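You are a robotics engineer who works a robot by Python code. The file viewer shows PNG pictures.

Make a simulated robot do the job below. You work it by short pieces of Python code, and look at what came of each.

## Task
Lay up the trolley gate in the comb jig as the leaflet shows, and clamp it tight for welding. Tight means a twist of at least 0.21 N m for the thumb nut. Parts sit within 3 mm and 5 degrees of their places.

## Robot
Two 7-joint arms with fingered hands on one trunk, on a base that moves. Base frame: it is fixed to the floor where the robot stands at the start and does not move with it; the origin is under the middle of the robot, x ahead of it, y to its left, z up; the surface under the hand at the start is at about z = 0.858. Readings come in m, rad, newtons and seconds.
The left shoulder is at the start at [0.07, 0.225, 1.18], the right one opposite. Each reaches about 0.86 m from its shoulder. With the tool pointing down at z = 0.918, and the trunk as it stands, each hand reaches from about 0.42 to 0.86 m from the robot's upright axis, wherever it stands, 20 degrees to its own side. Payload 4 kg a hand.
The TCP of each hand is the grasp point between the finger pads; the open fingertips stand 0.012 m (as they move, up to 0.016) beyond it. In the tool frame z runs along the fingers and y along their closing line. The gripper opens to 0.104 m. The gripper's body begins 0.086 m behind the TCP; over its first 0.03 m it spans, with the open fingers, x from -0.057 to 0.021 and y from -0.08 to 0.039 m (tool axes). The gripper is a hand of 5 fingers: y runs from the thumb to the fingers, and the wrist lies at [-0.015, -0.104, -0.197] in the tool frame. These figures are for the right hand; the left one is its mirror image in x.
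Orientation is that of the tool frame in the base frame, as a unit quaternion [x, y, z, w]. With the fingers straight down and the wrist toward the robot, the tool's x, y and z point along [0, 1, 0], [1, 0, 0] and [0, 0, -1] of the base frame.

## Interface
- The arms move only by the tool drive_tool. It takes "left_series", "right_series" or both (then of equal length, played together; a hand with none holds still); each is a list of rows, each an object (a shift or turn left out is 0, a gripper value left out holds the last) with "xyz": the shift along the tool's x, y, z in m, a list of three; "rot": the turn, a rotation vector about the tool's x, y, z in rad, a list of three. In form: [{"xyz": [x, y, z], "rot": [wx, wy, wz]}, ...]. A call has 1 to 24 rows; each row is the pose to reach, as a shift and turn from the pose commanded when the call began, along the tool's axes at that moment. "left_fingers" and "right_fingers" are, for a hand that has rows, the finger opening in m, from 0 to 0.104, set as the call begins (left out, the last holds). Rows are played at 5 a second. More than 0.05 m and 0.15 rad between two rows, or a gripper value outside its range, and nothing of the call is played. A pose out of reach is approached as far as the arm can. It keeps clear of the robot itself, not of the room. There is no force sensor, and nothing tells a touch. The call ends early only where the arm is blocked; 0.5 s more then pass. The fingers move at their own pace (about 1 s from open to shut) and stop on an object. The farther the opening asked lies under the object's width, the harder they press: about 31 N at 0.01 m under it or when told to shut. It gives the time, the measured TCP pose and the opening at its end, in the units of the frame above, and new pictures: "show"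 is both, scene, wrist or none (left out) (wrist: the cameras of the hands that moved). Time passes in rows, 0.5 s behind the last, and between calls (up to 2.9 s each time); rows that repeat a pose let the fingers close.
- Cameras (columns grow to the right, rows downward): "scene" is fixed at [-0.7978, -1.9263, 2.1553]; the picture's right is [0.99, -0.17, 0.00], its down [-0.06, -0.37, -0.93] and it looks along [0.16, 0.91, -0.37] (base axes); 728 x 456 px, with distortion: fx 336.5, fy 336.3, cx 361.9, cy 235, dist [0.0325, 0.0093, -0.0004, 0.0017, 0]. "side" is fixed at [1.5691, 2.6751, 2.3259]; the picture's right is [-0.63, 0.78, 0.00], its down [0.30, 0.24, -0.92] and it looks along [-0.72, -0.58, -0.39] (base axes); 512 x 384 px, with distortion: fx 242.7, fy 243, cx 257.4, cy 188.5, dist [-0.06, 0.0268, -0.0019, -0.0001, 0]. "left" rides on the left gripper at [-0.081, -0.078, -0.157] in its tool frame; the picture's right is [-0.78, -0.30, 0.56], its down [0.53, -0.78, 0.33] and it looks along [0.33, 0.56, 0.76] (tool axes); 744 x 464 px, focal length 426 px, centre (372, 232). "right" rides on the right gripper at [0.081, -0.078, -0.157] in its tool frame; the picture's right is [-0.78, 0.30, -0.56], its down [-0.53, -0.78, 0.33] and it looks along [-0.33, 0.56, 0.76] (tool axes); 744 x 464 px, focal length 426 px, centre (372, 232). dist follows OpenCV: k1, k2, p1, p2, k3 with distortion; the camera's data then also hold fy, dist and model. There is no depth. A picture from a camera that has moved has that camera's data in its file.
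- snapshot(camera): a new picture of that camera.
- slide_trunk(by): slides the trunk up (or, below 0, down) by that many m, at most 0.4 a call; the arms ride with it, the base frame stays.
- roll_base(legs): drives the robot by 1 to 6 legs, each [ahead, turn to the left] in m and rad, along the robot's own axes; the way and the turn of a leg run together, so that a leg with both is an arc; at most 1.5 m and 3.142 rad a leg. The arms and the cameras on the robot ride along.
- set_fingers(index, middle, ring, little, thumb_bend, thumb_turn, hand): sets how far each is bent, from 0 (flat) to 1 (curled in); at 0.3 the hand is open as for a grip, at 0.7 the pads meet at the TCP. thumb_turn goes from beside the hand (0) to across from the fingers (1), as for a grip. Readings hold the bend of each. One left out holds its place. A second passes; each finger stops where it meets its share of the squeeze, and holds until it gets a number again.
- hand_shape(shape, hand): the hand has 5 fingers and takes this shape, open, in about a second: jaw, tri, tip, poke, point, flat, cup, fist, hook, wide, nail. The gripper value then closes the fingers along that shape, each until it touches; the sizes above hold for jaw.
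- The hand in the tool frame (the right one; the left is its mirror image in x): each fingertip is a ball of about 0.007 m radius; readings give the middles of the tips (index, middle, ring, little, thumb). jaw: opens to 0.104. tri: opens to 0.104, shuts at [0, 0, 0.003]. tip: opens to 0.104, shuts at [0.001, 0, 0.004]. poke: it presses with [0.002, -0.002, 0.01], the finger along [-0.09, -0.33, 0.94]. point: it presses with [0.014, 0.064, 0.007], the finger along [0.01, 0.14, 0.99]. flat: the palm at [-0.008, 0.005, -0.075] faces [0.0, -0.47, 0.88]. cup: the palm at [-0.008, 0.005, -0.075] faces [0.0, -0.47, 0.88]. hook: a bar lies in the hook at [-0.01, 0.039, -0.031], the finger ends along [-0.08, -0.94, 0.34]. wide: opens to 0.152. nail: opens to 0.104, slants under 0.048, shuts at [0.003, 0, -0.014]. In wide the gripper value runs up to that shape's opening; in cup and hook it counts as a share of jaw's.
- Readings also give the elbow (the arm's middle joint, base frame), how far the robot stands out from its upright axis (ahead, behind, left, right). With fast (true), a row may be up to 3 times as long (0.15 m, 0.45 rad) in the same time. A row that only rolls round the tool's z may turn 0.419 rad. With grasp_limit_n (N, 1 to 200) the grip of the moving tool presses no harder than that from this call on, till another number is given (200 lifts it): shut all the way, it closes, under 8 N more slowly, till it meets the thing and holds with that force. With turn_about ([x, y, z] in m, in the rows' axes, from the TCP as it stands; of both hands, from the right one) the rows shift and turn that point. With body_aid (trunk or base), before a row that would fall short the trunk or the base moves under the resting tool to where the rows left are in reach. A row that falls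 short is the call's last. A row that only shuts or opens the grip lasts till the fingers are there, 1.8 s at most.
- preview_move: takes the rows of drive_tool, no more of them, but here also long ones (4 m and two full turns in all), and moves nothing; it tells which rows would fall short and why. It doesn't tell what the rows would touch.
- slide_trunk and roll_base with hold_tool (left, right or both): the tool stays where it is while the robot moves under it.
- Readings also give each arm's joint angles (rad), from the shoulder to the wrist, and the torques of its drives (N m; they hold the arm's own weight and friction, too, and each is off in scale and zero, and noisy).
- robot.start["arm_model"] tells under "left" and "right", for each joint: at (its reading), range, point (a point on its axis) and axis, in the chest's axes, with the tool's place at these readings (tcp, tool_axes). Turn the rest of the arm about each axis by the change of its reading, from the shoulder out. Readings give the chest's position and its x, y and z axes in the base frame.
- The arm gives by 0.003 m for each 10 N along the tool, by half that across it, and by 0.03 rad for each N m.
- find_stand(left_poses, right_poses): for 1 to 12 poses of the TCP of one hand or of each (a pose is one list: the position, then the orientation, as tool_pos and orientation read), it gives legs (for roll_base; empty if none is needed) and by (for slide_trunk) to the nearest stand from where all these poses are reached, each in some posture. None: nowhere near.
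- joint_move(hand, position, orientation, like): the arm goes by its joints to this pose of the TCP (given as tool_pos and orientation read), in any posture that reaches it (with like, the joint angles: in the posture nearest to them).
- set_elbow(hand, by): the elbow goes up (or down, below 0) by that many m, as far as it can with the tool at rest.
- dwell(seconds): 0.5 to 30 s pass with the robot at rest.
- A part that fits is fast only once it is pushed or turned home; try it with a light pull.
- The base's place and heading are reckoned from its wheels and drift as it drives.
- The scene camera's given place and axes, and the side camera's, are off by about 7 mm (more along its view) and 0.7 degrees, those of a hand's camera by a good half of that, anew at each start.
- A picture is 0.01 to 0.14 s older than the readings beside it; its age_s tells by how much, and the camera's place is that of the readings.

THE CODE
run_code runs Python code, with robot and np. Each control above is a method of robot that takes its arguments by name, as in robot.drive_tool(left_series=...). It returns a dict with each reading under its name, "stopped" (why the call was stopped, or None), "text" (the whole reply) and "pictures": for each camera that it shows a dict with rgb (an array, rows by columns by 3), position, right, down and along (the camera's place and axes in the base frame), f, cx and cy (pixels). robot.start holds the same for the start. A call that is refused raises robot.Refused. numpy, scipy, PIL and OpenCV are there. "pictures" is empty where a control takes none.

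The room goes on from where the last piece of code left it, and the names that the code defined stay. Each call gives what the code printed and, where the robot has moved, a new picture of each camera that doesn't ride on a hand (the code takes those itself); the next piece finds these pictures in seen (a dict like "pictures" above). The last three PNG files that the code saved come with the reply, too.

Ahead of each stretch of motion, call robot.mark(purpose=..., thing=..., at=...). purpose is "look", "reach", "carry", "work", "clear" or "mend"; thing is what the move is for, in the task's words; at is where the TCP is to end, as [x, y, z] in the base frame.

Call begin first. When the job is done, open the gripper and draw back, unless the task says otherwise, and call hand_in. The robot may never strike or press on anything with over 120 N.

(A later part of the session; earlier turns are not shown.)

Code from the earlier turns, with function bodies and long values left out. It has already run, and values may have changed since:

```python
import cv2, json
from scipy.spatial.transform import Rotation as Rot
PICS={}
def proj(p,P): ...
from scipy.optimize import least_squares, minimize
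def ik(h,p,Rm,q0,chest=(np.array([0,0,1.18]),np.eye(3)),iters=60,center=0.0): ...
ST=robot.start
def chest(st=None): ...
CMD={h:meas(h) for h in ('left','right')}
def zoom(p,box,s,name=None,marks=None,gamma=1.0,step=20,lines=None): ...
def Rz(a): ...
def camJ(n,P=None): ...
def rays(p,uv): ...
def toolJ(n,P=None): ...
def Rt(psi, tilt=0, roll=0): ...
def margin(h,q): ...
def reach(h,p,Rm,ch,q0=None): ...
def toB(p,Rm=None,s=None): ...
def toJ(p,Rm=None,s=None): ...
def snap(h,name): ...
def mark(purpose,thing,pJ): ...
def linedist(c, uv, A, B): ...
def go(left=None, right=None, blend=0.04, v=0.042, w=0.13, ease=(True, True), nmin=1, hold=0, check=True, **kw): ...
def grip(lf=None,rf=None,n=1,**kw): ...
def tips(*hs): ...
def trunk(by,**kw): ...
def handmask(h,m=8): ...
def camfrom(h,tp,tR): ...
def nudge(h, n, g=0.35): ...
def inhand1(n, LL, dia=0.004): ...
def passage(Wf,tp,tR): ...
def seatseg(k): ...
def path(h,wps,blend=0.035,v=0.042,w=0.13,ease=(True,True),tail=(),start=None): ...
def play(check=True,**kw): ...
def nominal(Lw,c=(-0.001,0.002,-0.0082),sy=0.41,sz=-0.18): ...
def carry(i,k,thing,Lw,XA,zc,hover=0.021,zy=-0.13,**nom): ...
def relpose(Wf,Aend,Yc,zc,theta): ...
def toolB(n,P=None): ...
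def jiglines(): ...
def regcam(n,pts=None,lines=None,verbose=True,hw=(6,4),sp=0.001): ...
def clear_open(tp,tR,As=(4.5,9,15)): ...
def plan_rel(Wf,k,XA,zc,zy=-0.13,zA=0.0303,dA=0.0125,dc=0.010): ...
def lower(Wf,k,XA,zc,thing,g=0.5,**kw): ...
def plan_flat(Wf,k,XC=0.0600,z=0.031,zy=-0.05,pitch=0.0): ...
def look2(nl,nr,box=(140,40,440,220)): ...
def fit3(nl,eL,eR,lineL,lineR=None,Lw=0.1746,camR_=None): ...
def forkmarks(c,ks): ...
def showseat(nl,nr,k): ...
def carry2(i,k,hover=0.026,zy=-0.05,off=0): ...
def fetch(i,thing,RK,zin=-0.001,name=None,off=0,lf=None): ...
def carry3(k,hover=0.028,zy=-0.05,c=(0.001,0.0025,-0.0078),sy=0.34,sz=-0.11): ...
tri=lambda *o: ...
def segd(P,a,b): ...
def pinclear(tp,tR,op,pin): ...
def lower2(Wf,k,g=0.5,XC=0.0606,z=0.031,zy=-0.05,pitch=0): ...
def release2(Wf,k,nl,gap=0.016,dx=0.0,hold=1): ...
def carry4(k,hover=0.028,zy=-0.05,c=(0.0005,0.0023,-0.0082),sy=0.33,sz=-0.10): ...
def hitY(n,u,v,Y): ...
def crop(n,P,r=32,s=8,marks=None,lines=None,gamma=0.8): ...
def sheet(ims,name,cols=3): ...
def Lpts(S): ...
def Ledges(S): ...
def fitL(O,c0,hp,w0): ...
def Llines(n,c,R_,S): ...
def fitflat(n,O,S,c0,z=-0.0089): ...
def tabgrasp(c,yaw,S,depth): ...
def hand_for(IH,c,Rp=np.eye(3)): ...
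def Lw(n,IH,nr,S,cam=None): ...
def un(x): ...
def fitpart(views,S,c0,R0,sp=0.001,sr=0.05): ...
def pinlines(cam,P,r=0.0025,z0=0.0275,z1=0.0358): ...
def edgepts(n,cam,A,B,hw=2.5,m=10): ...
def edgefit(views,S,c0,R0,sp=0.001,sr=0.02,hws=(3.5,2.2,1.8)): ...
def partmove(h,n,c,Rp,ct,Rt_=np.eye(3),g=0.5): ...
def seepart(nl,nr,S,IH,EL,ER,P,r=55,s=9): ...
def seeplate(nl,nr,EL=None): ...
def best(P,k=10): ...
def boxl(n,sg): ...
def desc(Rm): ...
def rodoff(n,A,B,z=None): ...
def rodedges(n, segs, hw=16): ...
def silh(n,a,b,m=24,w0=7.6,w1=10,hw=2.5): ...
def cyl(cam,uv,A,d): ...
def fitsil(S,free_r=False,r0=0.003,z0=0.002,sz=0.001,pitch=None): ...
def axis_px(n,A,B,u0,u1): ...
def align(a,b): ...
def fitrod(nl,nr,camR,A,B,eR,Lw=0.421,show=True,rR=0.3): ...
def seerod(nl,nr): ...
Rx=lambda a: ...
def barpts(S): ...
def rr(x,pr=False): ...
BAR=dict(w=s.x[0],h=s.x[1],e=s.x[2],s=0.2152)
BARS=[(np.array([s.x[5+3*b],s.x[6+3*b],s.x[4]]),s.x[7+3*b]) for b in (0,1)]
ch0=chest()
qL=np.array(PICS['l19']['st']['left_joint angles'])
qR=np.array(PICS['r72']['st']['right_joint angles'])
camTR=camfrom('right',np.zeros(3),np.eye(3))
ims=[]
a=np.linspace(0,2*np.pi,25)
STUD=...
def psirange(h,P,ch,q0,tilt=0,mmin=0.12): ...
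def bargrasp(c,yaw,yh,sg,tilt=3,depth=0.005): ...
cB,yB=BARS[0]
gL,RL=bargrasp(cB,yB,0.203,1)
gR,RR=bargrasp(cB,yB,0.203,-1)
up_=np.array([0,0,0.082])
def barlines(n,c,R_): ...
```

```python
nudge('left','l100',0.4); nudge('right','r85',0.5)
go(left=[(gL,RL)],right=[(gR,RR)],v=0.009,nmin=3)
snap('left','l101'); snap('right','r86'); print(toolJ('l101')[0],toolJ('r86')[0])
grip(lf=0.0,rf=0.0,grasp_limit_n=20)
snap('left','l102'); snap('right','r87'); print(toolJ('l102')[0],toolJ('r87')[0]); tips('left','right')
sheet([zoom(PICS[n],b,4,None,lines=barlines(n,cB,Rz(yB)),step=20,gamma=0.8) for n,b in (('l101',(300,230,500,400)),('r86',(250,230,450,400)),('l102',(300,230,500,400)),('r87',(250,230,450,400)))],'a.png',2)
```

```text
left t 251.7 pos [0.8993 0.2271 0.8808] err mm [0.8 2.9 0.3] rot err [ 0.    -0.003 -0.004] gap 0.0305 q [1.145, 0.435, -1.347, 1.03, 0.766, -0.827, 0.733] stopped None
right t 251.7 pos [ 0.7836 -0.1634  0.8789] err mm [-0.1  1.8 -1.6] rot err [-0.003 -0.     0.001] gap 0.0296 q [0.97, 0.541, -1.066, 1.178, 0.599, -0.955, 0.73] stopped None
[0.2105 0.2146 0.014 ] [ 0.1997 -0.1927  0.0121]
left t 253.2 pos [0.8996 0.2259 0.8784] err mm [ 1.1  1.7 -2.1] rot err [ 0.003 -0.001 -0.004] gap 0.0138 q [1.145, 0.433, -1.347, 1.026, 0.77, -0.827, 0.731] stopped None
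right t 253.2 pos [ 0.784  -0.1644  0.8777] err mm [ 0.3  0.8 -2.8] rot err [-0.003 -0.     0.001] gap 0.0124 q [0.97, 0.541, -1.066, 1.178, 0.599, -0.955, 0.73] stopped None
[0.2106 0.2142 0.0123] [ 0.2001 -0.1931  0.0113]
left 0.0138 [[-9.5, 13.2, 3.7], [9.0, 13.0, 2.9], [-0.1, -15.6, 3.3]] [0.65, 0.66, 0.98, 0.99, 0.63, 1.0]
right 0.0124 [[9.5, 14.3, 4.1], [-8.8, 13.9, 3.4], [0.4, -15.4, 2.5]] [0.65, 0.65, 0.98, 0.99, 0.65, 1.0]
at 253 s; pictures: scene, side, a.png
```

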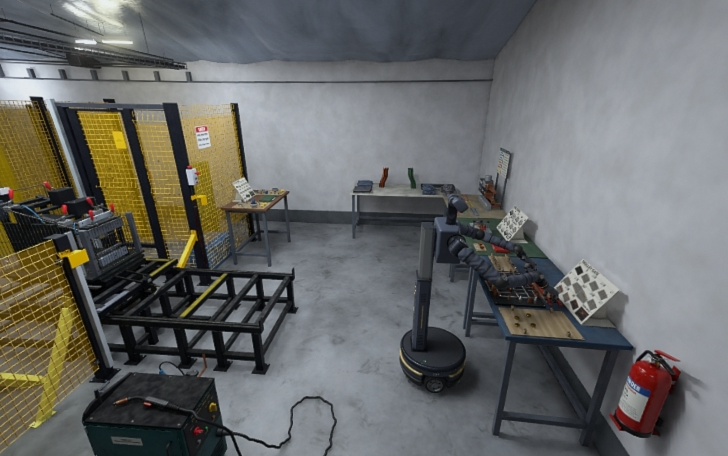

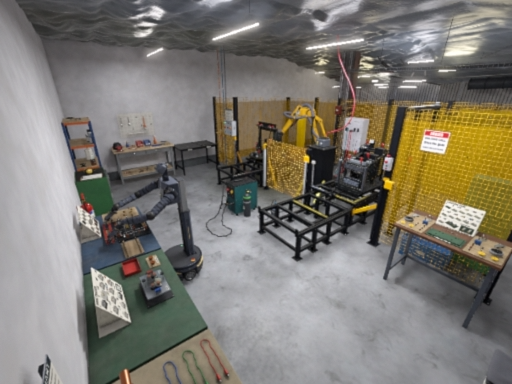

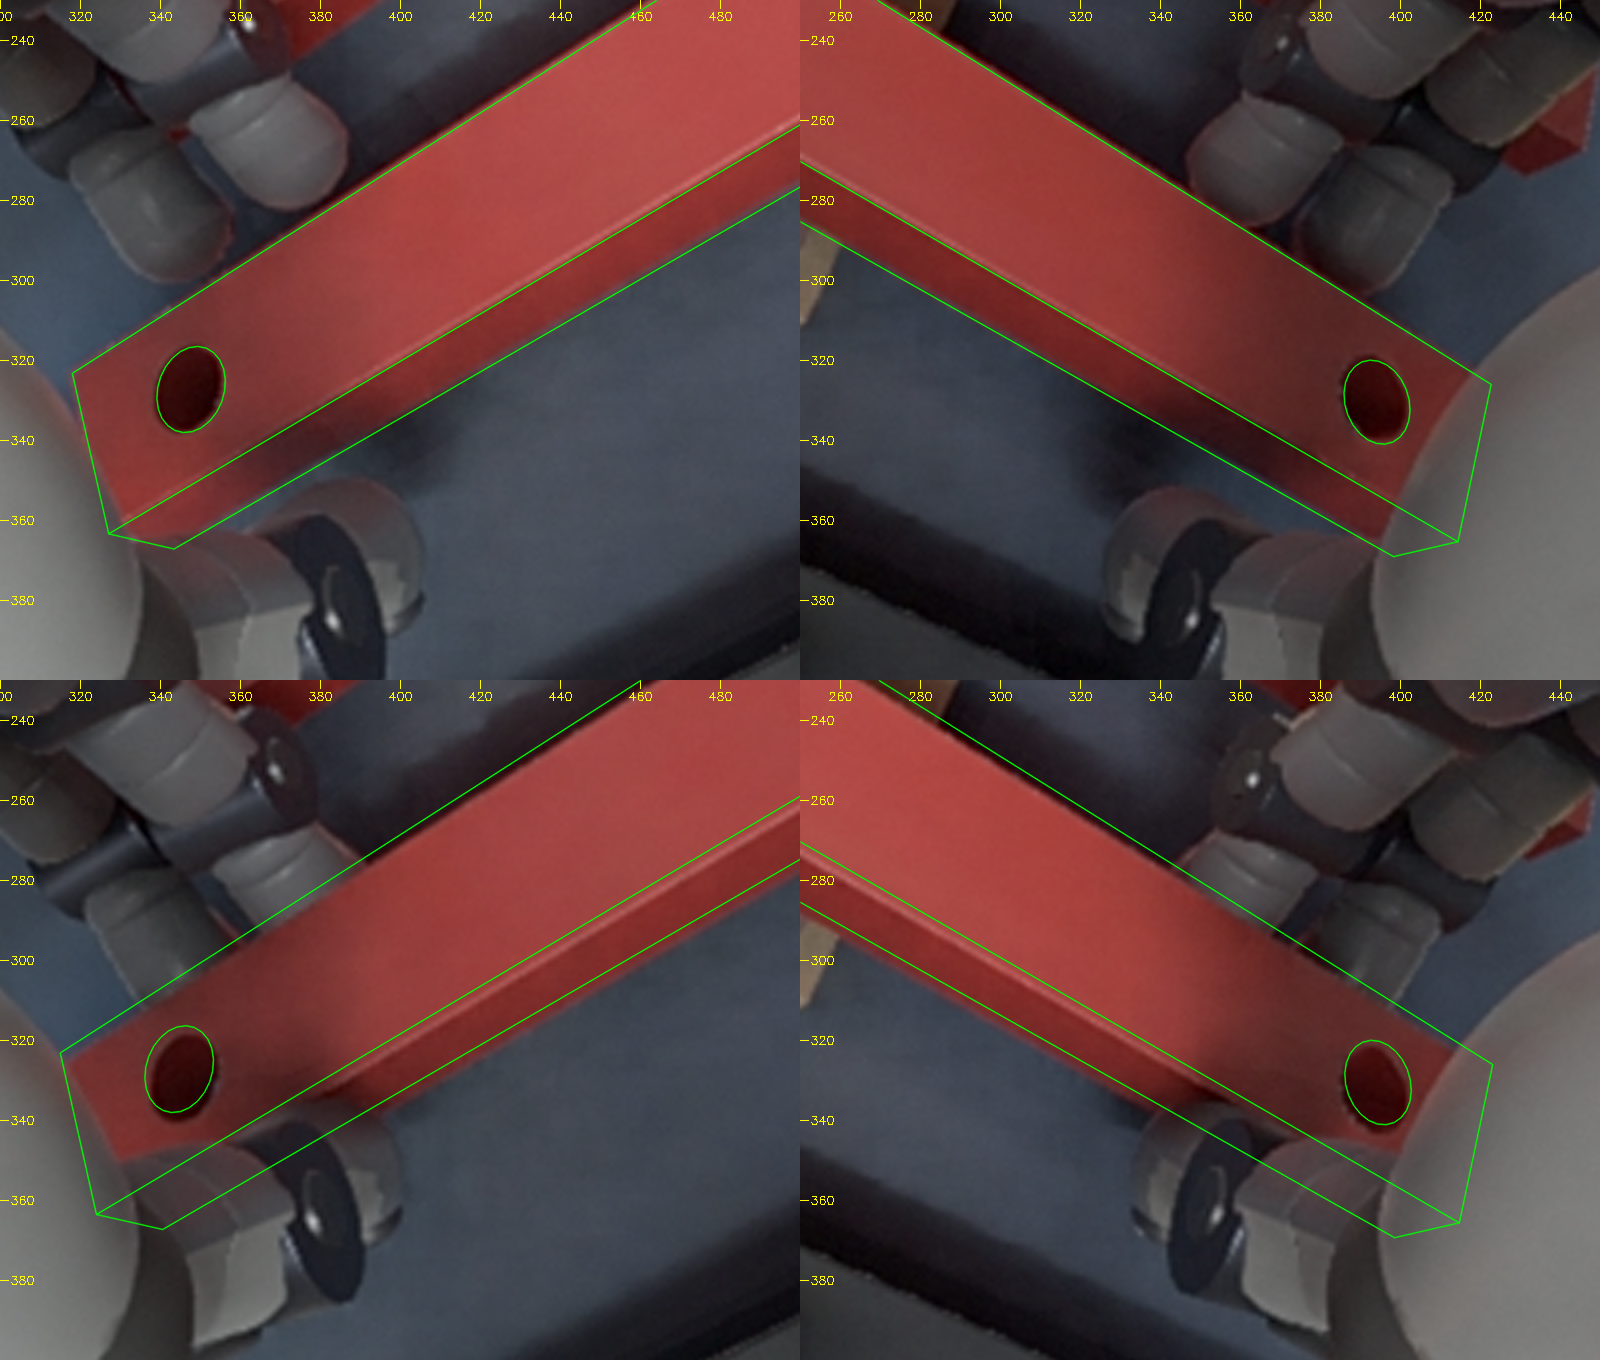

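```python
def barpath(c0,R0,wps,**kw):
    # wps: list of (c,R) for the bar; both commanded hand poses ride along
    H={}
    for h in ('left','right'):
        p,Rm=toJ(*CMD[h]); H[h]=[(c+R_@R0.T@(p-c0),R_@R0.T@Rm) for c,R_ in wps]
    return H
cB1=cB+[-0.0008,0,0]
T1=np.array([0.0027,0,0.0435])
mark('carry','clamp bar',T1+[0,-0.203,-0.003])
H=barpath(cB1,Rz(yB),[(np.array([0.203,0.008,0.10]),Rz(yB*0.8)),(np.array([0.006,0,0.10]),np.eye(3)),(T1+[0,0,0.034],np.eye(3))])
go(**H,blend=0.03,v=0.032)
snap('left','l103'); snap('right','r88'); cl=regcam('l103'); cr=regcam('r88'); tips('left','right')
def studlines(n):
    cam=camJ(n); a=np.linspace(0,2*np.pi,25); o=[]
    for P in STUD.values():
        for r_,z in ((0.0031,0.0575),(0.0095,0.0313),(0.0095,0.0)):
            Q=np.c_[P[0]+r_*np.cos(a),P[1]+r_*np.sin(a),z+0*a]
            if ((Q-cam['position'])@cam['along']>0.05).all(): o.append((proj(cam,Q),(255,0,255)))
    return o
cH=T1+[0,0,0.034]
zoom(PICS['l103'],(0,0,744,464),2,'a.png',lines=barlines('l103',cH,np.eye(3))+studlines('l103'),step=50)
zoom(PICS['r88'],(0,0,744,464),2,'b.png',lines=barlines('r88',cH,np.eye(3))+studlines('r88'),step=50)
```

```text
left t 255.9 pos [0.6973 0.2709 0.9427] err mm [1.  2.1 0.2] rot err [-0.    -0.    -0.003] gap 0.0137 q [1.045, 0.878, -1.354, 2.073, 0.536, -1.279, 1.234] stopped None
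right t 255.9 pos [ 0.5925 -0.123   0.9416] err mm [ 1.   0.5 -0.9] rot err [-0.003 -0.     0.001] gap 0.0122 q [0.757, 1.011, -1.023, 2.119, 0.532, -1.269, 1.082] stopped None
l103 corr [-1.2 -0.1  0.7 -0.4  0.2 -0.2] lines [(9, 0.1), (16, -0.2), (8, -0.0), (16, -0.4), (13, -1.0), (16, 0.3)] pts []
r88 corr [-0.3 -0.9 -0.7 -0.1 -1.1  0.1] lines [(10, -0.9), (14, -0.5), (8, 0.2), (16, -0.7), (16, -0.5), (13, -0.3)] pts []
left 0.0137 [[-8.1, 13.3, 4.1], [9.0, 13.0, 2.9], [-0.1, -15.6, 3.3]] [0.65, 0.66, 1.0, 1.0, 0.63, 1.0]
right 0.0122 [[8.2, 13.9, 3.7], [-7.9, 13.7, 3.3], [0.7, -14.3, 2.8]] [0.65, 0.65, 1.0, 1.0, 0.65, 1.0]
at 256 s; pictures: scene, side, a.png, b.png
```

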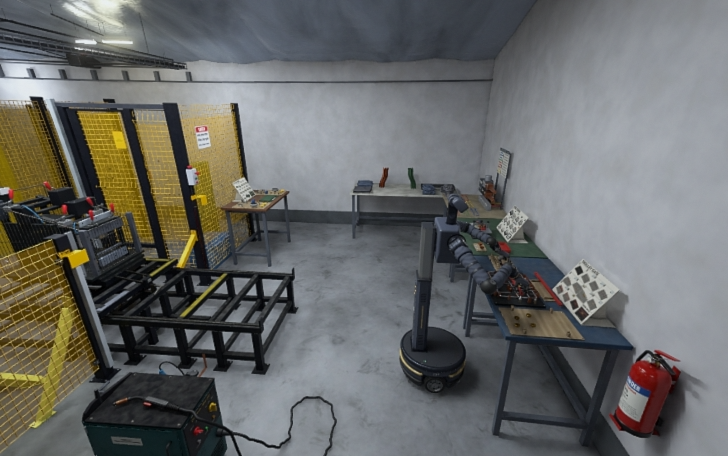

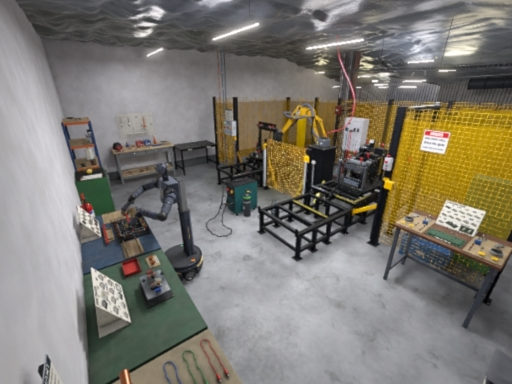

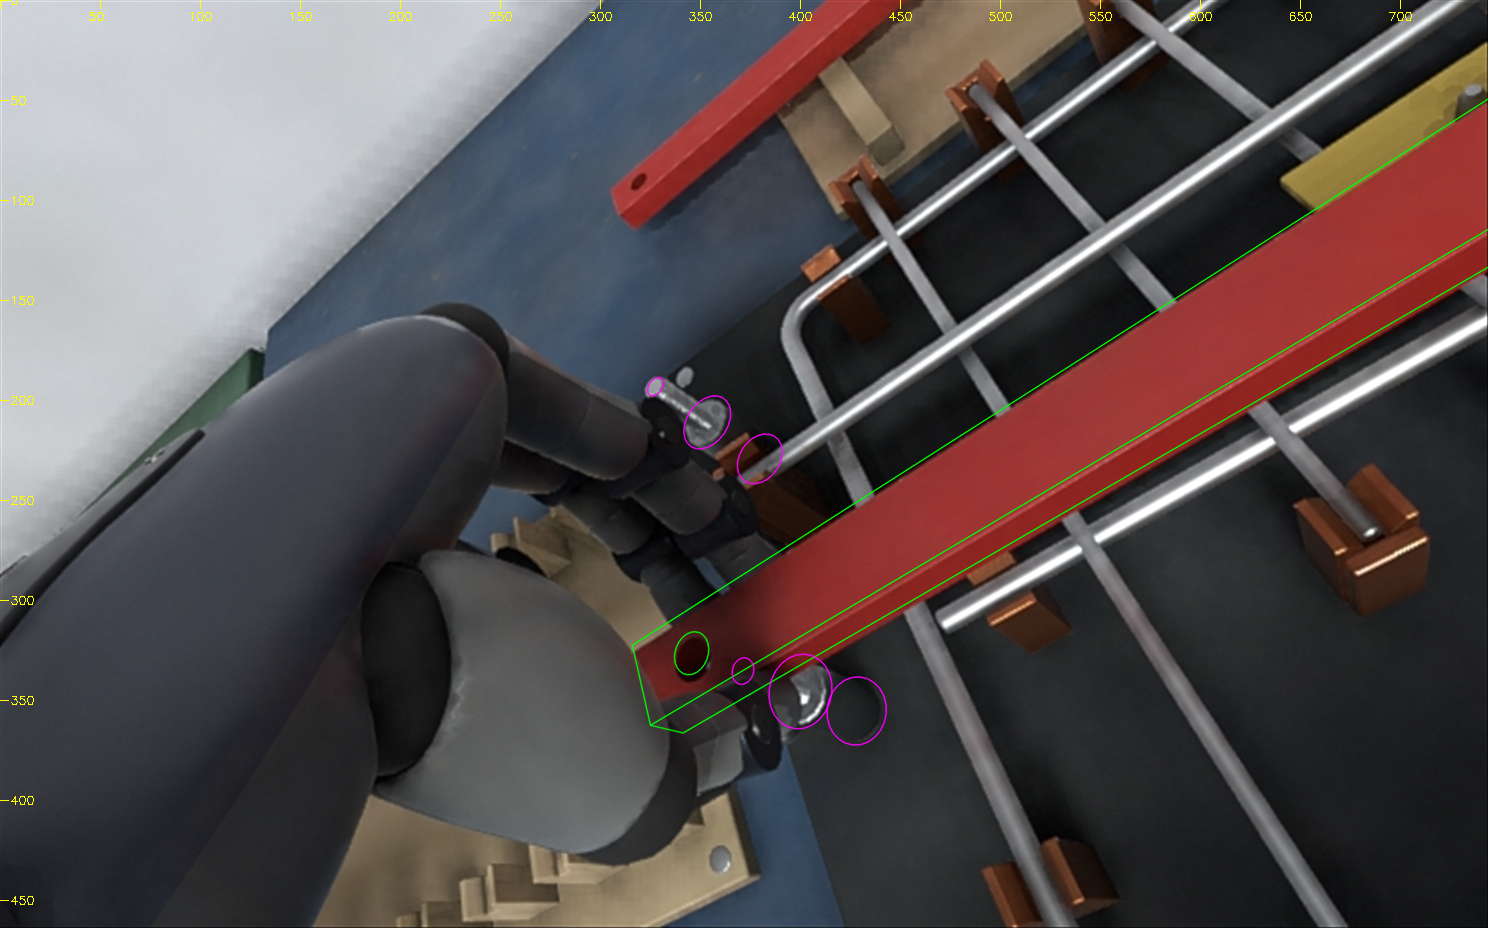

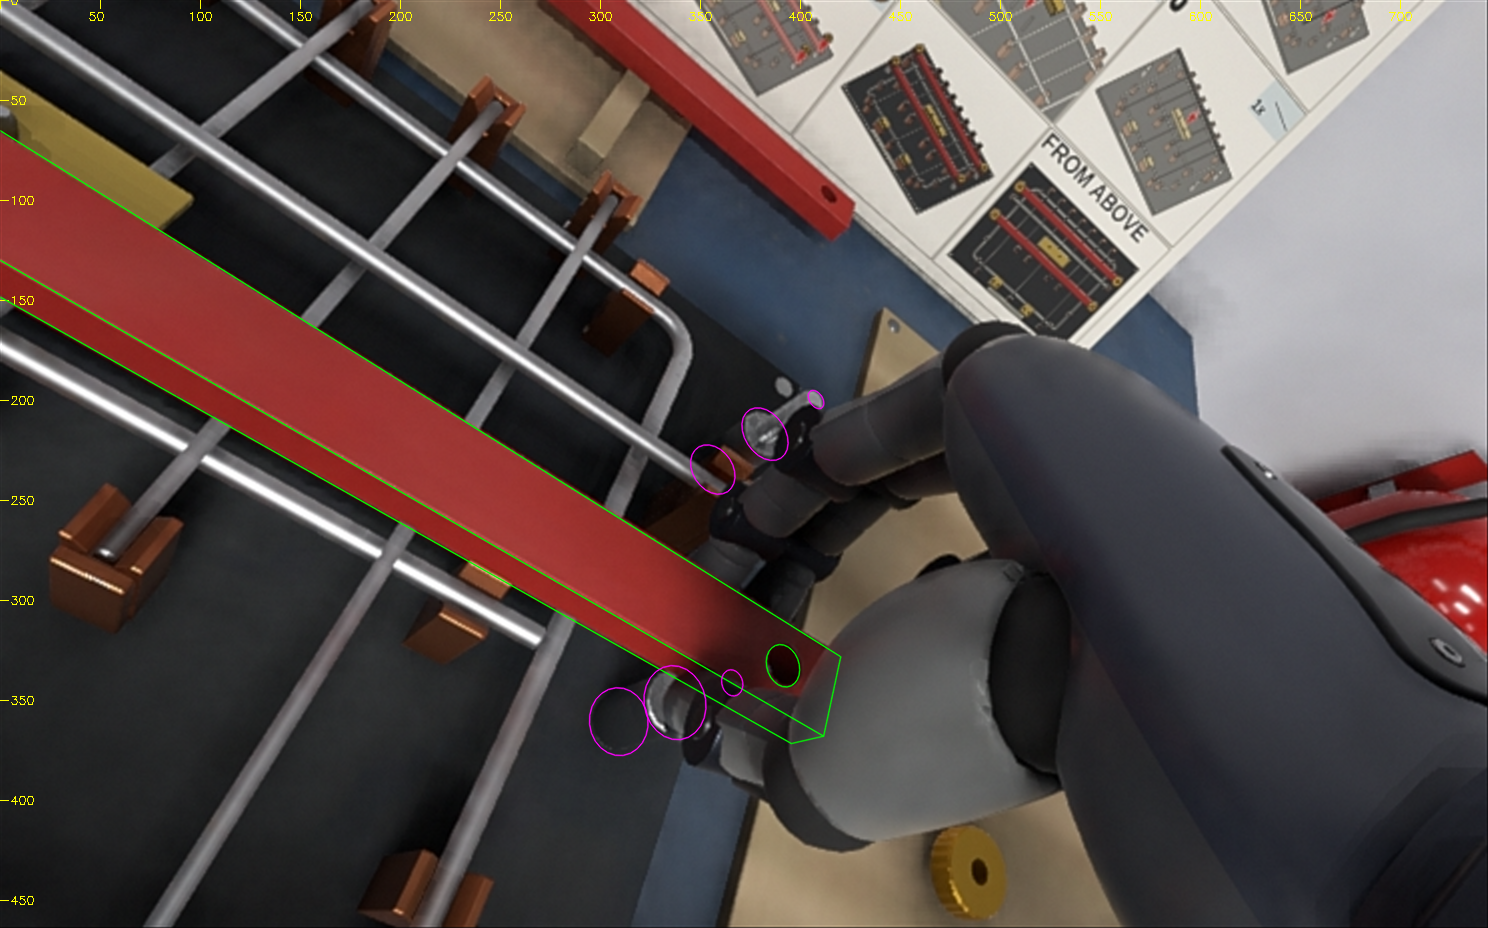

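```python
def findhole(n,cam,P,r=0.0047,R_=np.eye(3),hw=4):
    # radial edge points of a dark hole
    im=np.asarray(PICS[n]['rgb']).astype(np.float32)[...,0]; c0=proj(cam,P); out=[]
    for a in np.linspace(0,2*np.pi,24,endpoint=False):
        e=proj(cam,P+R_@[r*np.cos(a),r*np.sin(a),0]); d=(e-c0)/np.linalg.norm(e-c0); s=np.arange(-hw,hw+.01,0.2); Q=(e+s[:,None]*d).astype(np.float32)
        pr=cv2.remap(im,Q[None,:,0],Q[None,:,1],cv2.INTER_CUBIC)[0]; g=pr[8:]-pr[:-8]; i=np.argmax(g)
        if g[i]>12 and 0<i<len(g)-1:
            w=np.maximum(g-0.6*g[i],0)*(abs(np.arange(len(g))-i)<8); out.append(e+d*(w@s[4:-4])/w.sum())
    return np.array(out).reshape(-1,2)
def rededge(n,cam,A,B,sgn,hw=4,m=20):
    im=np.asarray(PICS[n]['rgb']).astype(np.float32); red=im[...,0]-im[...,1:].mean(-1); out=[]; hm=handmask(PICS[n]['hand'],8)
    for t in np.linspace(0,1,m):
        X=A+(B-A)*t
        if (X-cam['position'])@cam['along']<0.05: continue
        uv=proj(cam,X); d=proj(cam,X+(B-A)*1e-3)-uv; d/=np.linalg.norm(d); nn=np.array([-d[1],d[0]]); nn*=np.sign(nn[1])*sgn
        if not(8<uv[0]<736 and 8<uv[1]<456) or not hm(uv): continue
        s=np.arange(-hw-1,hw+1.01,0.2); Q=(uv+s[:,None,None]*nn+np.array([-2,-1,0,1,2])[None,:,None]*d).astype(np.float32)
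        pr=cv2.remap(red,Q[...,0],Q[...,1],cv2.INTER_LINEAR).mean(1); hi,lo=pr[:5].mean(),pr[-5:].mean()
        if hi<50 or lo>20: continue
        i=np.where(pr>(hi+lo)/2)[0].max(); out.append(uv+nn*(s[i]+0.2*(pr[i]-(hi+lo)/2)/(pr[i]-pr[min(i+1,len(s)-1)]+1e-6)))
    return np.array(out).reshape(-1,2)
def fitbar(nl,nr,c0,R0,holes=True,sy=0.003,sz=0.002,show=True):
    q=barpts(BAR); x=np.zeros(6); pose=lambda x:(c0+x[:3],Rot.from_rotvec(x[3:]).as_matrix()@R0)
    for hw in (5,3):
        c,R_=pose(x); F=[]; Hh=[]
        for n,s_,o_ in ((nl,'L','R'),(nr,'R','L')):
            cam=camJ(n)
            for k,sgn in (('tf',-1),('bn',1)):
                A,B=c+R_@q[k+s_],c+R_@q[k+o_]; uv=rededge(n,cam,A+(B-A)*0.08,A+(B-A)*0.5,sgn,hw)
                if len(uv)>2: F.append((cam,k,uv))
            if holes: 
                uv=findhole(n,cam,c+R_@q['h'+s_],R_=R_,hw=hw)
                if len(uv)>8: Hh.append((cam,'h'+s_,uv))
        def hres(cam,k,uv,c,R_,r):
            P=c+R_@q[k]; nz=R_[:,2]; d=np.array([rays(cam,u) for u in uv]); t=((P-cam['position'])@nz)/(d@nz); return np.linalg.norm(cam['position']+d*t[:,None]-P,axis=1)-r
        def rr(x):
            c,R_=pose(x[:6]); e=[x[:6]/[0.003,sy,sz,0.008,0.02,0.01],[(x[6]-0.0047)/0.0003]]
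            for cam,k,uv in F: e.append(linedist(cam,uv,c+R_@q[k+'L'],c+R_@q[k+'R'])/0.5*np.sqrt(2/len(uv)))
            for cam,k,uv in Hh: e.append(hres(cam,k,uv,c,R_,x[6])/0.00015*np.sqrt(4/len(uv)))
            return np.concatenate(e)
        s=least_squares(rr,np.r_[x,0.0047],x_scale=[.001]*3+[.005]*3+[.001],loss='soft_l1'); x=s.x[:6]
    c,R_=pose(x)
    print('cost',round(s.cost,1),[len(f[2]) for f in F+Hh],'r',round(s.x[6]*1000,2),'rot',Rot.from_matrix(R_).as_rotvec().round(4),'\n hole L bottom',((c+R_@q['hbL'])*1000).round(1),' hole R bottom',((c+R_@q['hbR'])*1000).round(1))
    if show: sheet([zoom(PICS[n],b,5,None,lines=barlines(n,c,R_)+studlines(n),step=20,gamma=0.7) for n,b in ((nl,(300,170,470,400)),(nr,(270,170,440,400)))],'a.png',2)
    return c,R_
cH,RHb=fitbar('l103','r88',cH,np.eye(3))
print(toolJ('l103')[0],toolJ('r88')[0],toJ(*CMD['left'])[0],toJ(*CMD['right'])[0])
```

```text
cost 5.9 [10, 12, 11, 11, 24, 24] r 4.69 rot [ 0.0014 -0.0025  0.0055] 
 hole L bottom [  0.8 214.9  66.6]  hole R bottom [   3.2 -215.5   66. ]
[0.0021 0.2049 0.0755] [ 0.0041 -0.2031  0.0741] [0.0033 0.203  0.076 ] [ 0.0033 -0.203   0.076 ]
at 256 s; pictures: a.png
```

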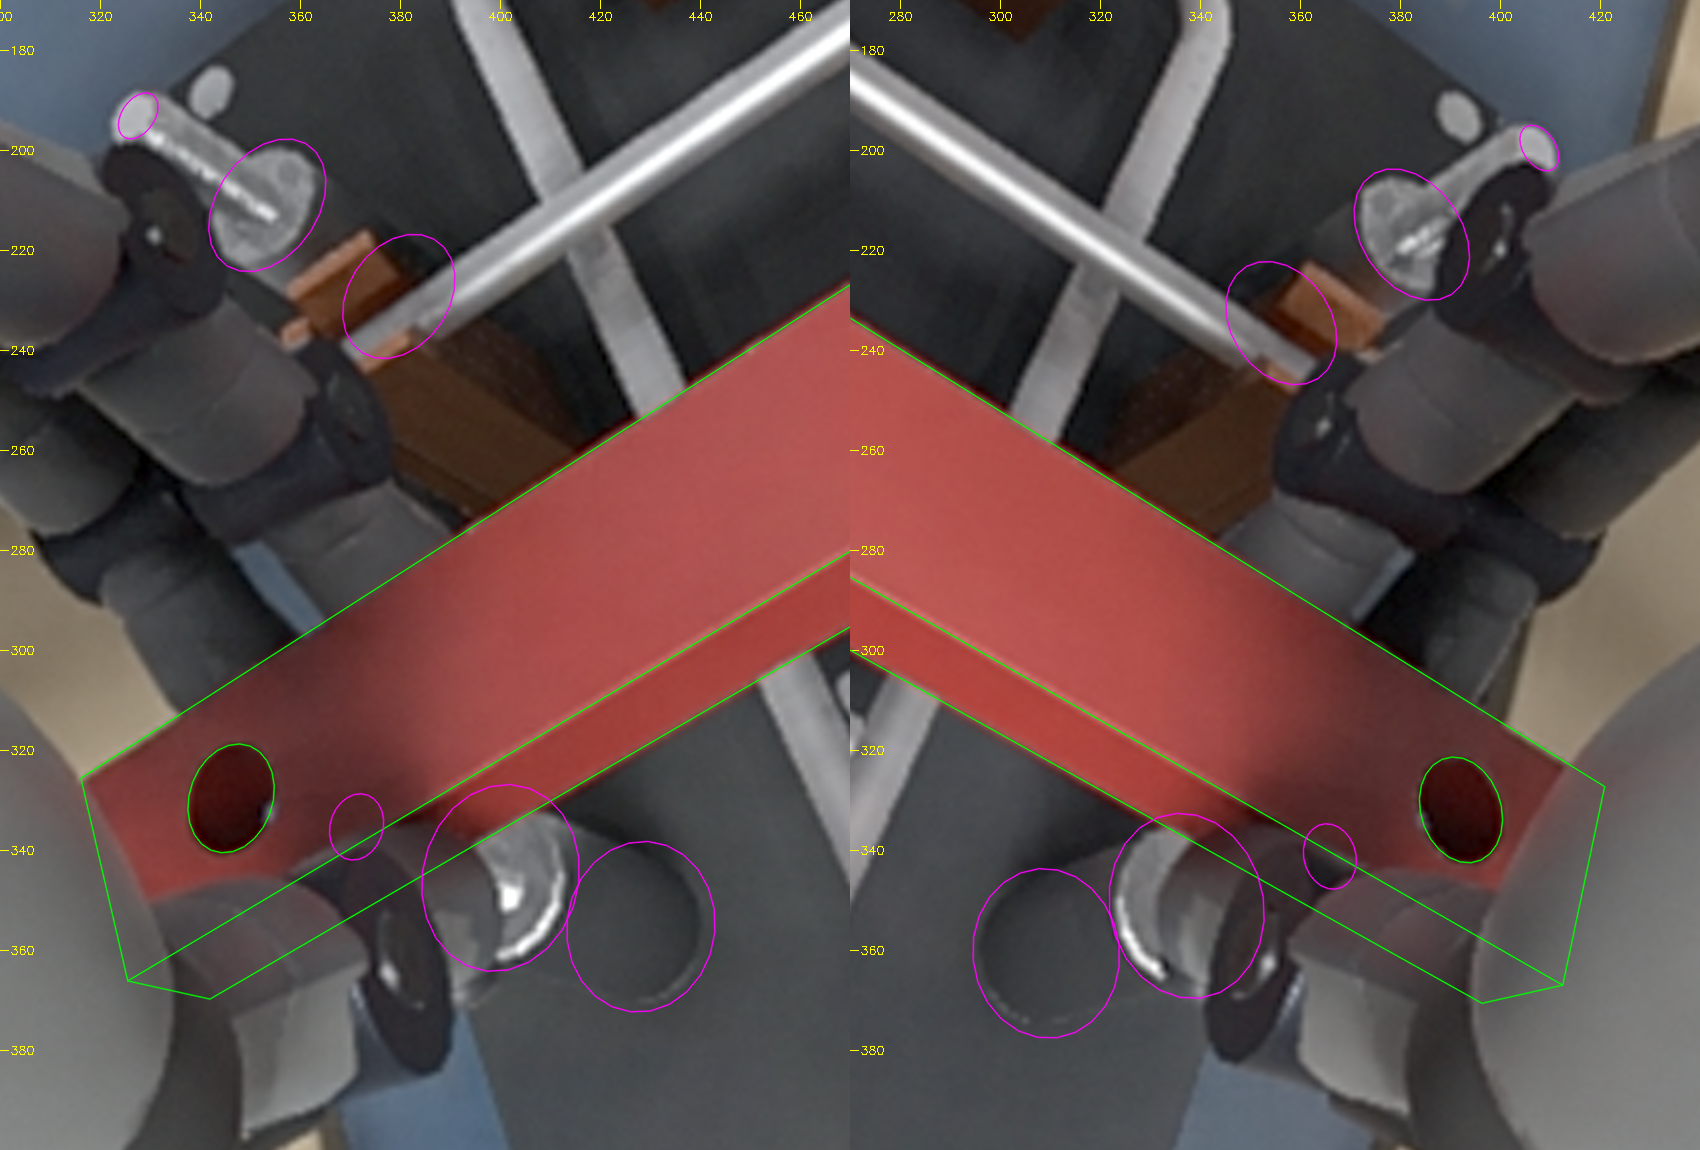

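```python
def barmove(c,R_,ct,Rt_=np.eye(3),g=0.0,nl=None,nr=None):
    H=barpath(c,R_,[(ct,Rt_)])
    if g:
        for h,n in (('left',nl),('right',nr)):
            e=toJ(*CMD[h])[0]-toolJ(n)[0]; e[1]=0; H[h]=[(H[h][0][0]-g*e,H[h][0][1])]
    return H
Rb=Rz(Rot.from_matrix(RHb).as_rotvec()[2])@Rot.from_rotvec([Rot.from_matrix(RHb).as_rotvec()[0],0,0]).as_matrix()
H=barmove(cH,Rb,T1+[0,0,0.0285],g=0.3,nl='l103',nr='r88')
go(**H,v=0.004,nmin=2)
snap('left','l104'); snap('right','r89'); regcam('l104'); regcam('r89')
cH,RHb=fitbar('l104','r89',T1+[0,0,0.0285],np.eye(3))
```

```text
left t 256.8 pos [0.6978 0.27   0.9349] err mm [ 0.1  1.3 -1.2] rot err [ 0.001 -0.001  0.004] gap 0.0122 q [1.037, 0.869, -1.36, 2.056, 0.524, -1.271, 1.234] stopped None
right t 256.8 pos [ 0.5928 -0.1233  0.9355] err mm [ 1.4 -0.2 -0.8] rot err [-0.004 -0.     0.001] gap 0.0122 q [0.747, 1.004, -1.028, 2.107, 0.517, -1.265, 1.089] stopped None
l104 corr [-0.6  0.2  0.5 -0.3  0.4 -0.3] lines [(9, 0.2), (16, -0.2), (8, -0.1), (17, -0.0), (11, -2.0), (17, 0.4)] pts []
r89 corr [ 0.7 -0.8 -0.9  0.3 -1.6 -1.8] lines [(9, -0.9), (14, -0.6), (8, 0.1), (17, -0.4), (17, -0.6), (13, -0.6)] pts []
cost 5.2 [11, 11, 11, 11, 24, 23] r 4.66 rot [-0.0003 -0.0075  0.0029] 
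 hole L bottom [  2.4 214.4  59.7]  hole R bottom [   3.7 -216.    59.9]
at 257 s; pictures: scene, side, a.png
```

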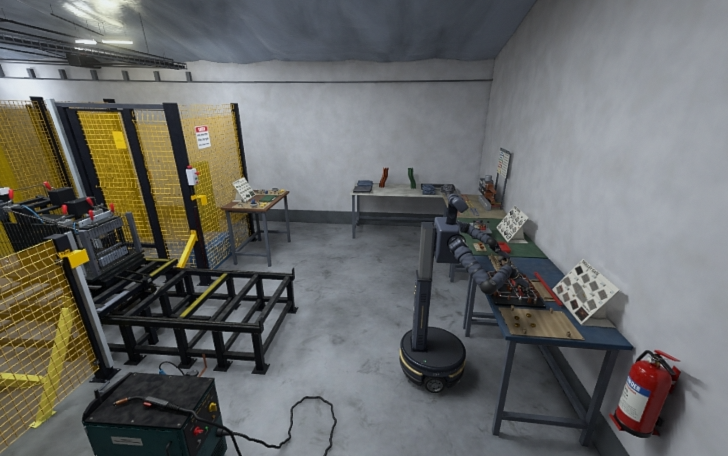

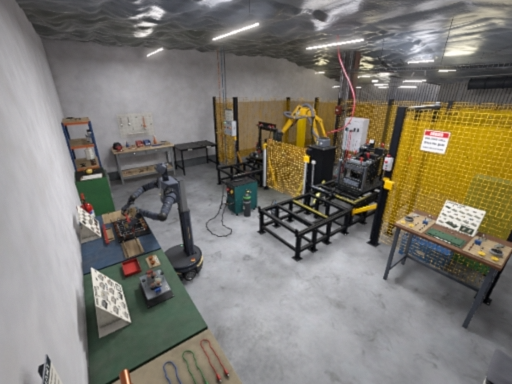

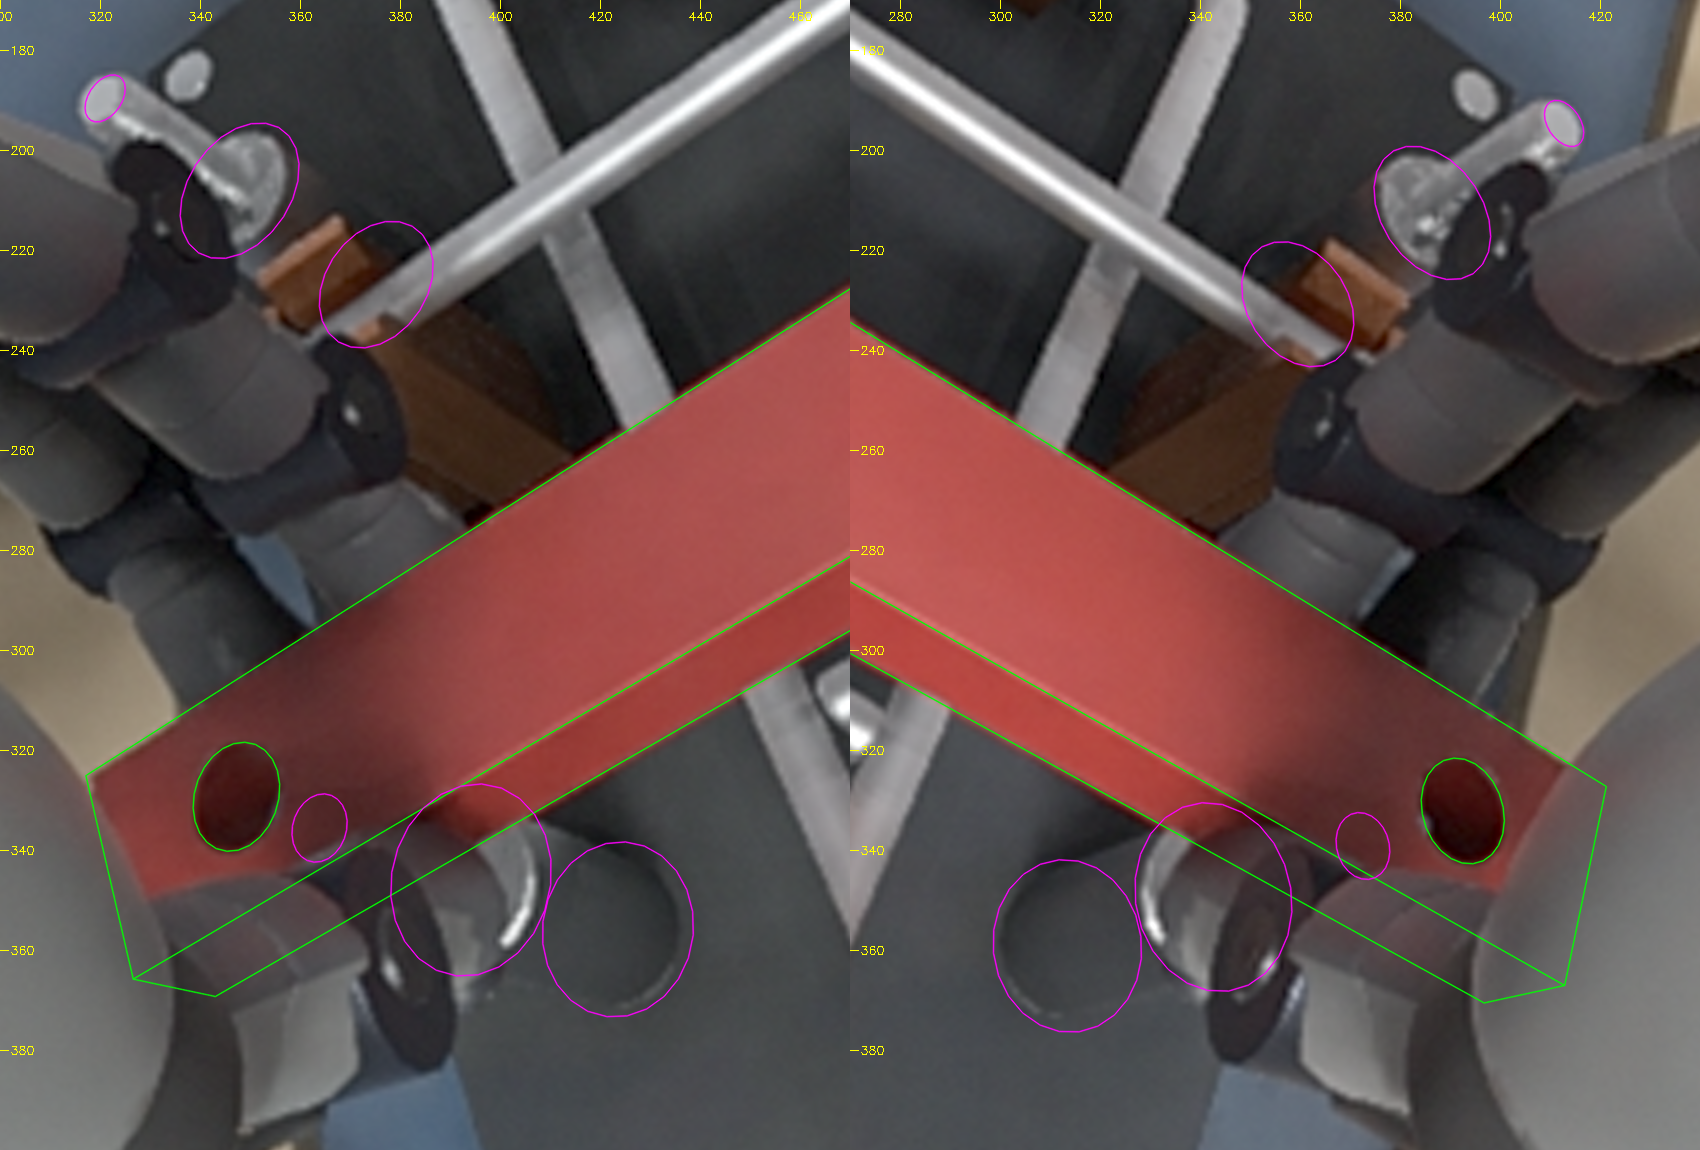

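```python
pl,Rl=toJ(*CMD['left']); pr,Rr_=toJ(*CMD['right'])
dl=np.array([0.0003,0.001,0]); dr=np.array([-0.0009,0.001,0])
zs=[-0.0003,-0.0015,-0.004,-0.007,-0.010]
play(left=[toB(pl+dl+[0,0,z],Rl) for z in zs],right=[toB(pr+dr+[0,0,z],Rr_) for z in zs])
snap('left','l105'); snap('right','r90'); regcam('l105'); regcam('r90')
cH,RHb=fitbar('l105','r90',T1+[0,0,0.0185],np.eye(3)); tips('left','right')
```

```text
left t 258.9 pos [0.6977 0.2709 0.9258] err mm [-0.6  1.3 -0.3] rot err [ 0.001 -0.001 -0.002] gap 0.0129 q [1.016, 0.867, -1.365, 2.042, 0.503, -1.248, 1.232] stopped None
right t 258.9 pos [ 0.5916 -0.1223  0.9236] err mm [ 0.8 -0.4 -2.7] rot err [-0.003 -0.002  0.001] gap 0.0122 q [0.726, 0.997, -1.037, 2.098, 0.487, -1.248, 1.101] stopped None
l105 corr [-0.2  0.4 -0.9  0.3  0.8 -0. ] lines [(8, 0.2), (17, -0.2), (8, -0.2), (16, -0.4), (7, 0.2), (19, -0.3)] pts []
r90 corr [ 0.1 -0.4 -0.4  0.4 -0.7 -1.7] lines [(9, -0.5), (16, -0.4), (8, 0.3), (17, -0.5), (19, -0.3), (10, -0.3)] pts []
cost 9.4 [11, 12, 11, 13, 19, 24] r 4.64 rot [ 0.0023 -0.0255  0.0001] 
 hole L bottom [  2.9 215.2  49.5]  hole R bottom [   2.9 -215.2   48.6]
left 0.0129 [[-8.5, 13.2, 4.4], [7.3, 12.0, 4.0], [-0.1, -15.6, 3.3]] [0.65, 0.65, 1.0, 1.0, 0.63, 1.0]
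right 0.0122 [[8.2, 13.9, 3.7], [-7.9, 13.7, 3.3], [-0.2, -15.0, 2.3]] [0.65, 0.65, 1.0, 1.0, 0.65, 1.0]
at 259 s; pictures: scene, side, a.png
```

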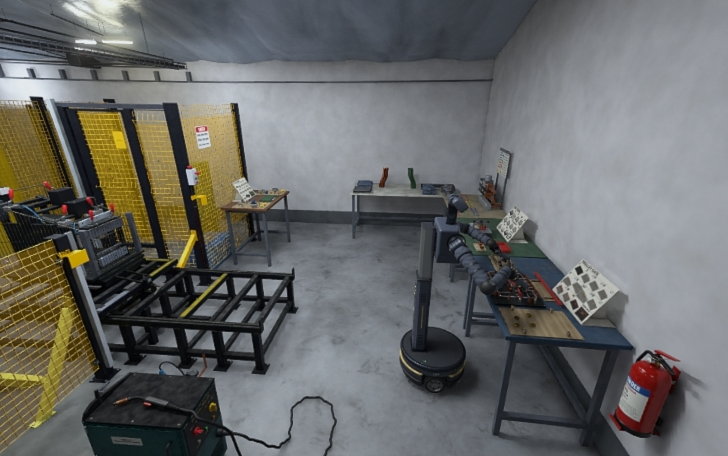

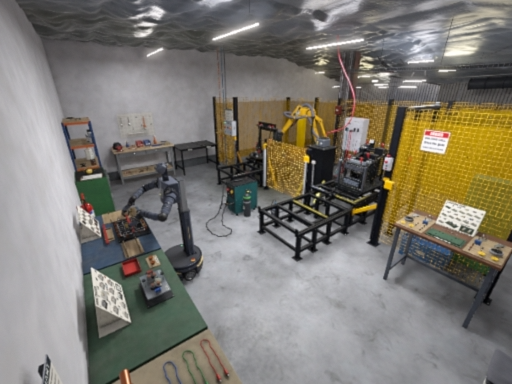

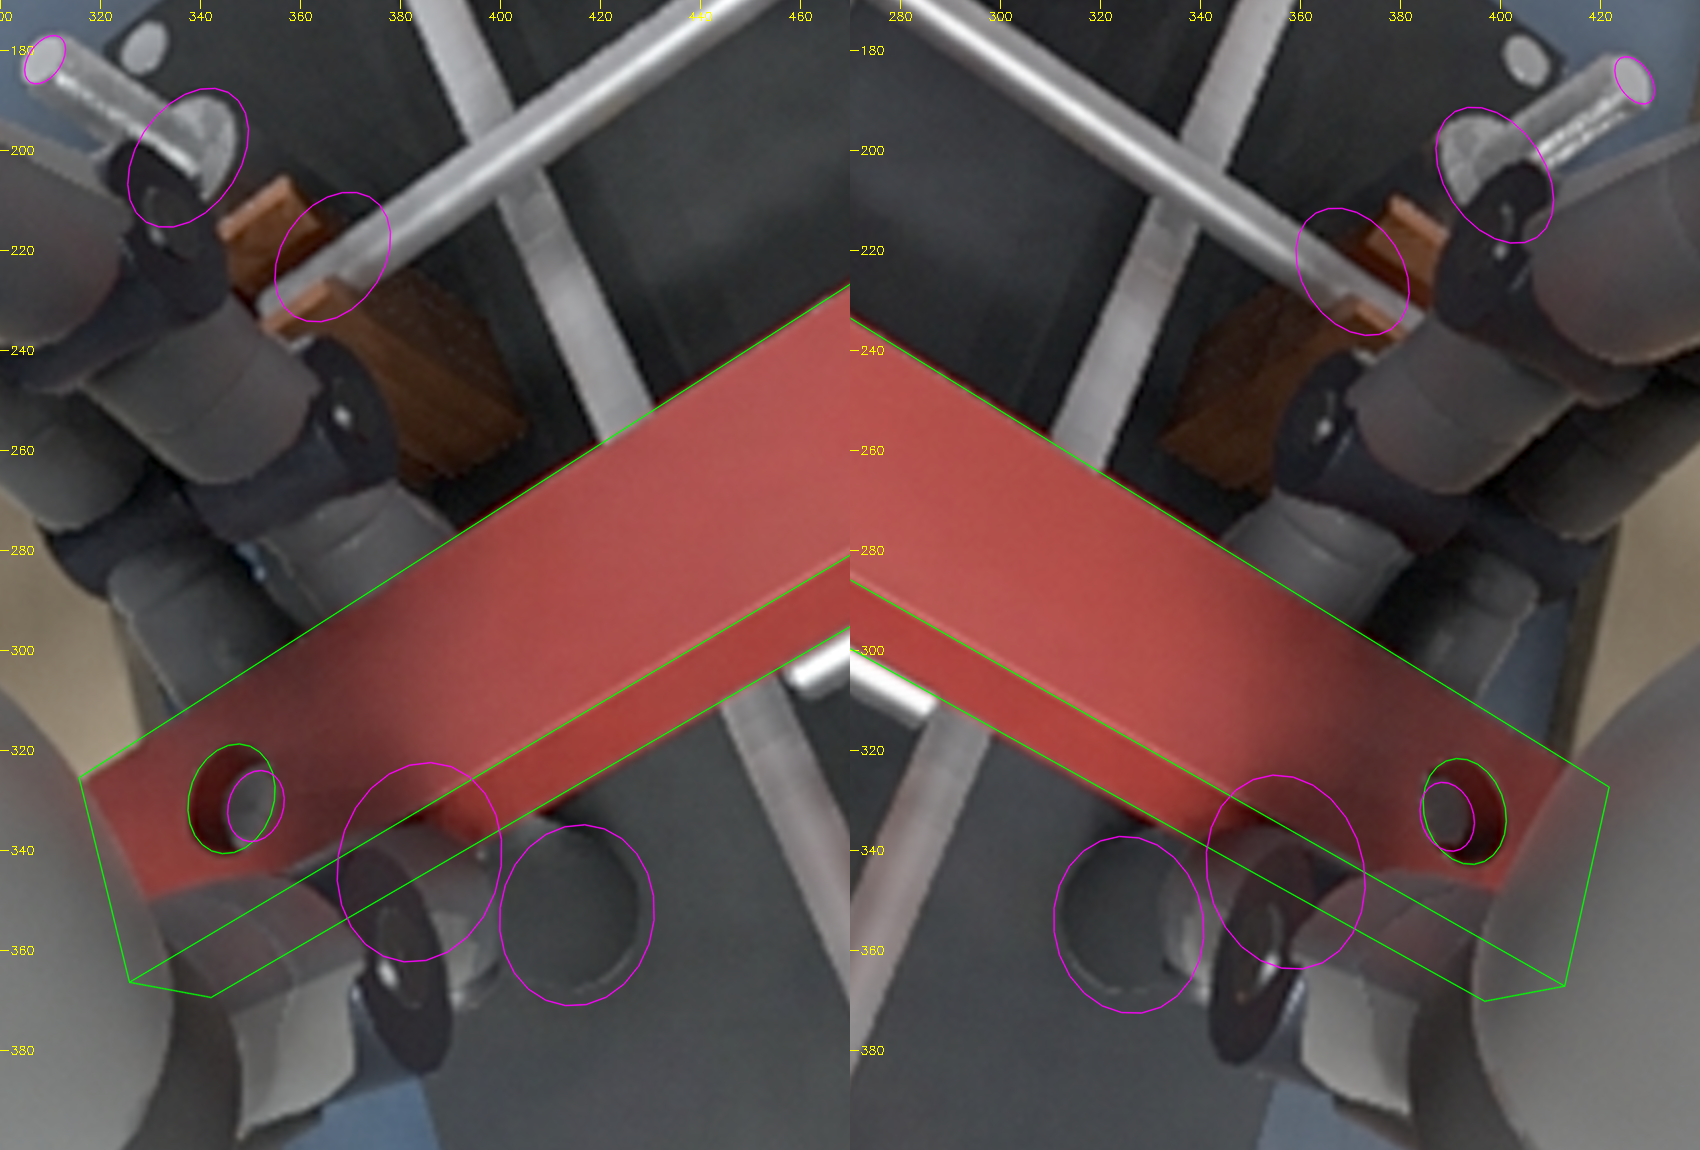

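```python
pl,Rl=toJ(*CMD['left']); pr,Rr_=toJ(*CMD['right'])
fs=[0.15,0.42,0.7,0.9,1.0]
play(left=[toB(pl+[0,0,-0.0180*f],Rl) for f in fs],right=[toB(pr+[0,0,-0.0172*f],Rr_) for f in fs])
snap('left','l106'); snap('right','r91'); regcam('l106'); regcam('r91')
cH,RHb=fitbar('l106','r91',T1,np.eye(3),holes=False,sy=0.0003); tips('left','right')
```

```text
left t 260.2 pos [0.6974 0.2697 0.9086] err mm [-0.9  0.1  0.5] rot err [ 0.001 -0.001 -0.002] gap 0.0129 q [0.983, 0.859, -1.375, 2.019, 0.463, -1.22, 1.244] stopped None
right t 260.2 pos [ 0.591  -0.1211  0.908 ] err mm [ 0.2  0.8 -1.1] rot err [-0.003 -0.002  0.001] gap 0.0113 q [0.696, 0.986, -1.047, 2.072, 0.45, -1.215, 1.108] stopped None
l106 corr [-0.9  0.  -0.4  0.1  0.1  0.6] lines [(7, -0.1), (17, -0.1), (17, -0.5), (21, -0.0)] pts []
r91 corr [ 1.5 -0.7 -1.4  0.2  0.   0.1] lines [(7, -0.3), (16, -0.4), (17, -0.8), (21, -0.2)] pts []
cost 1.8 [12, 11, 13, 12] r 4.7 rot [-0.0006  0.0009  0.0035] 
 hole L bottom [  1.3 215.2  32.9]  hole R bottom [   2.8 -215.2   33.2]
left 0.0129 [[-8.5, 13.2, 4.4], [7.3, 12.0, 4.0], [-0.1, -15.6, 3.3]] [0.65, 0.65, 1.0, 1.0, 0.63, 1.0]
right 0.0113 [[8.2, 13.9, 3.7], [-7.9, 13.7, 3.3], [-0.2, -15.0, 2.3]] [0.64, 0.64, 1.0, 1.0, 0.65, 1.0]
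at 260 s; pictures: scene, side, a.png
```

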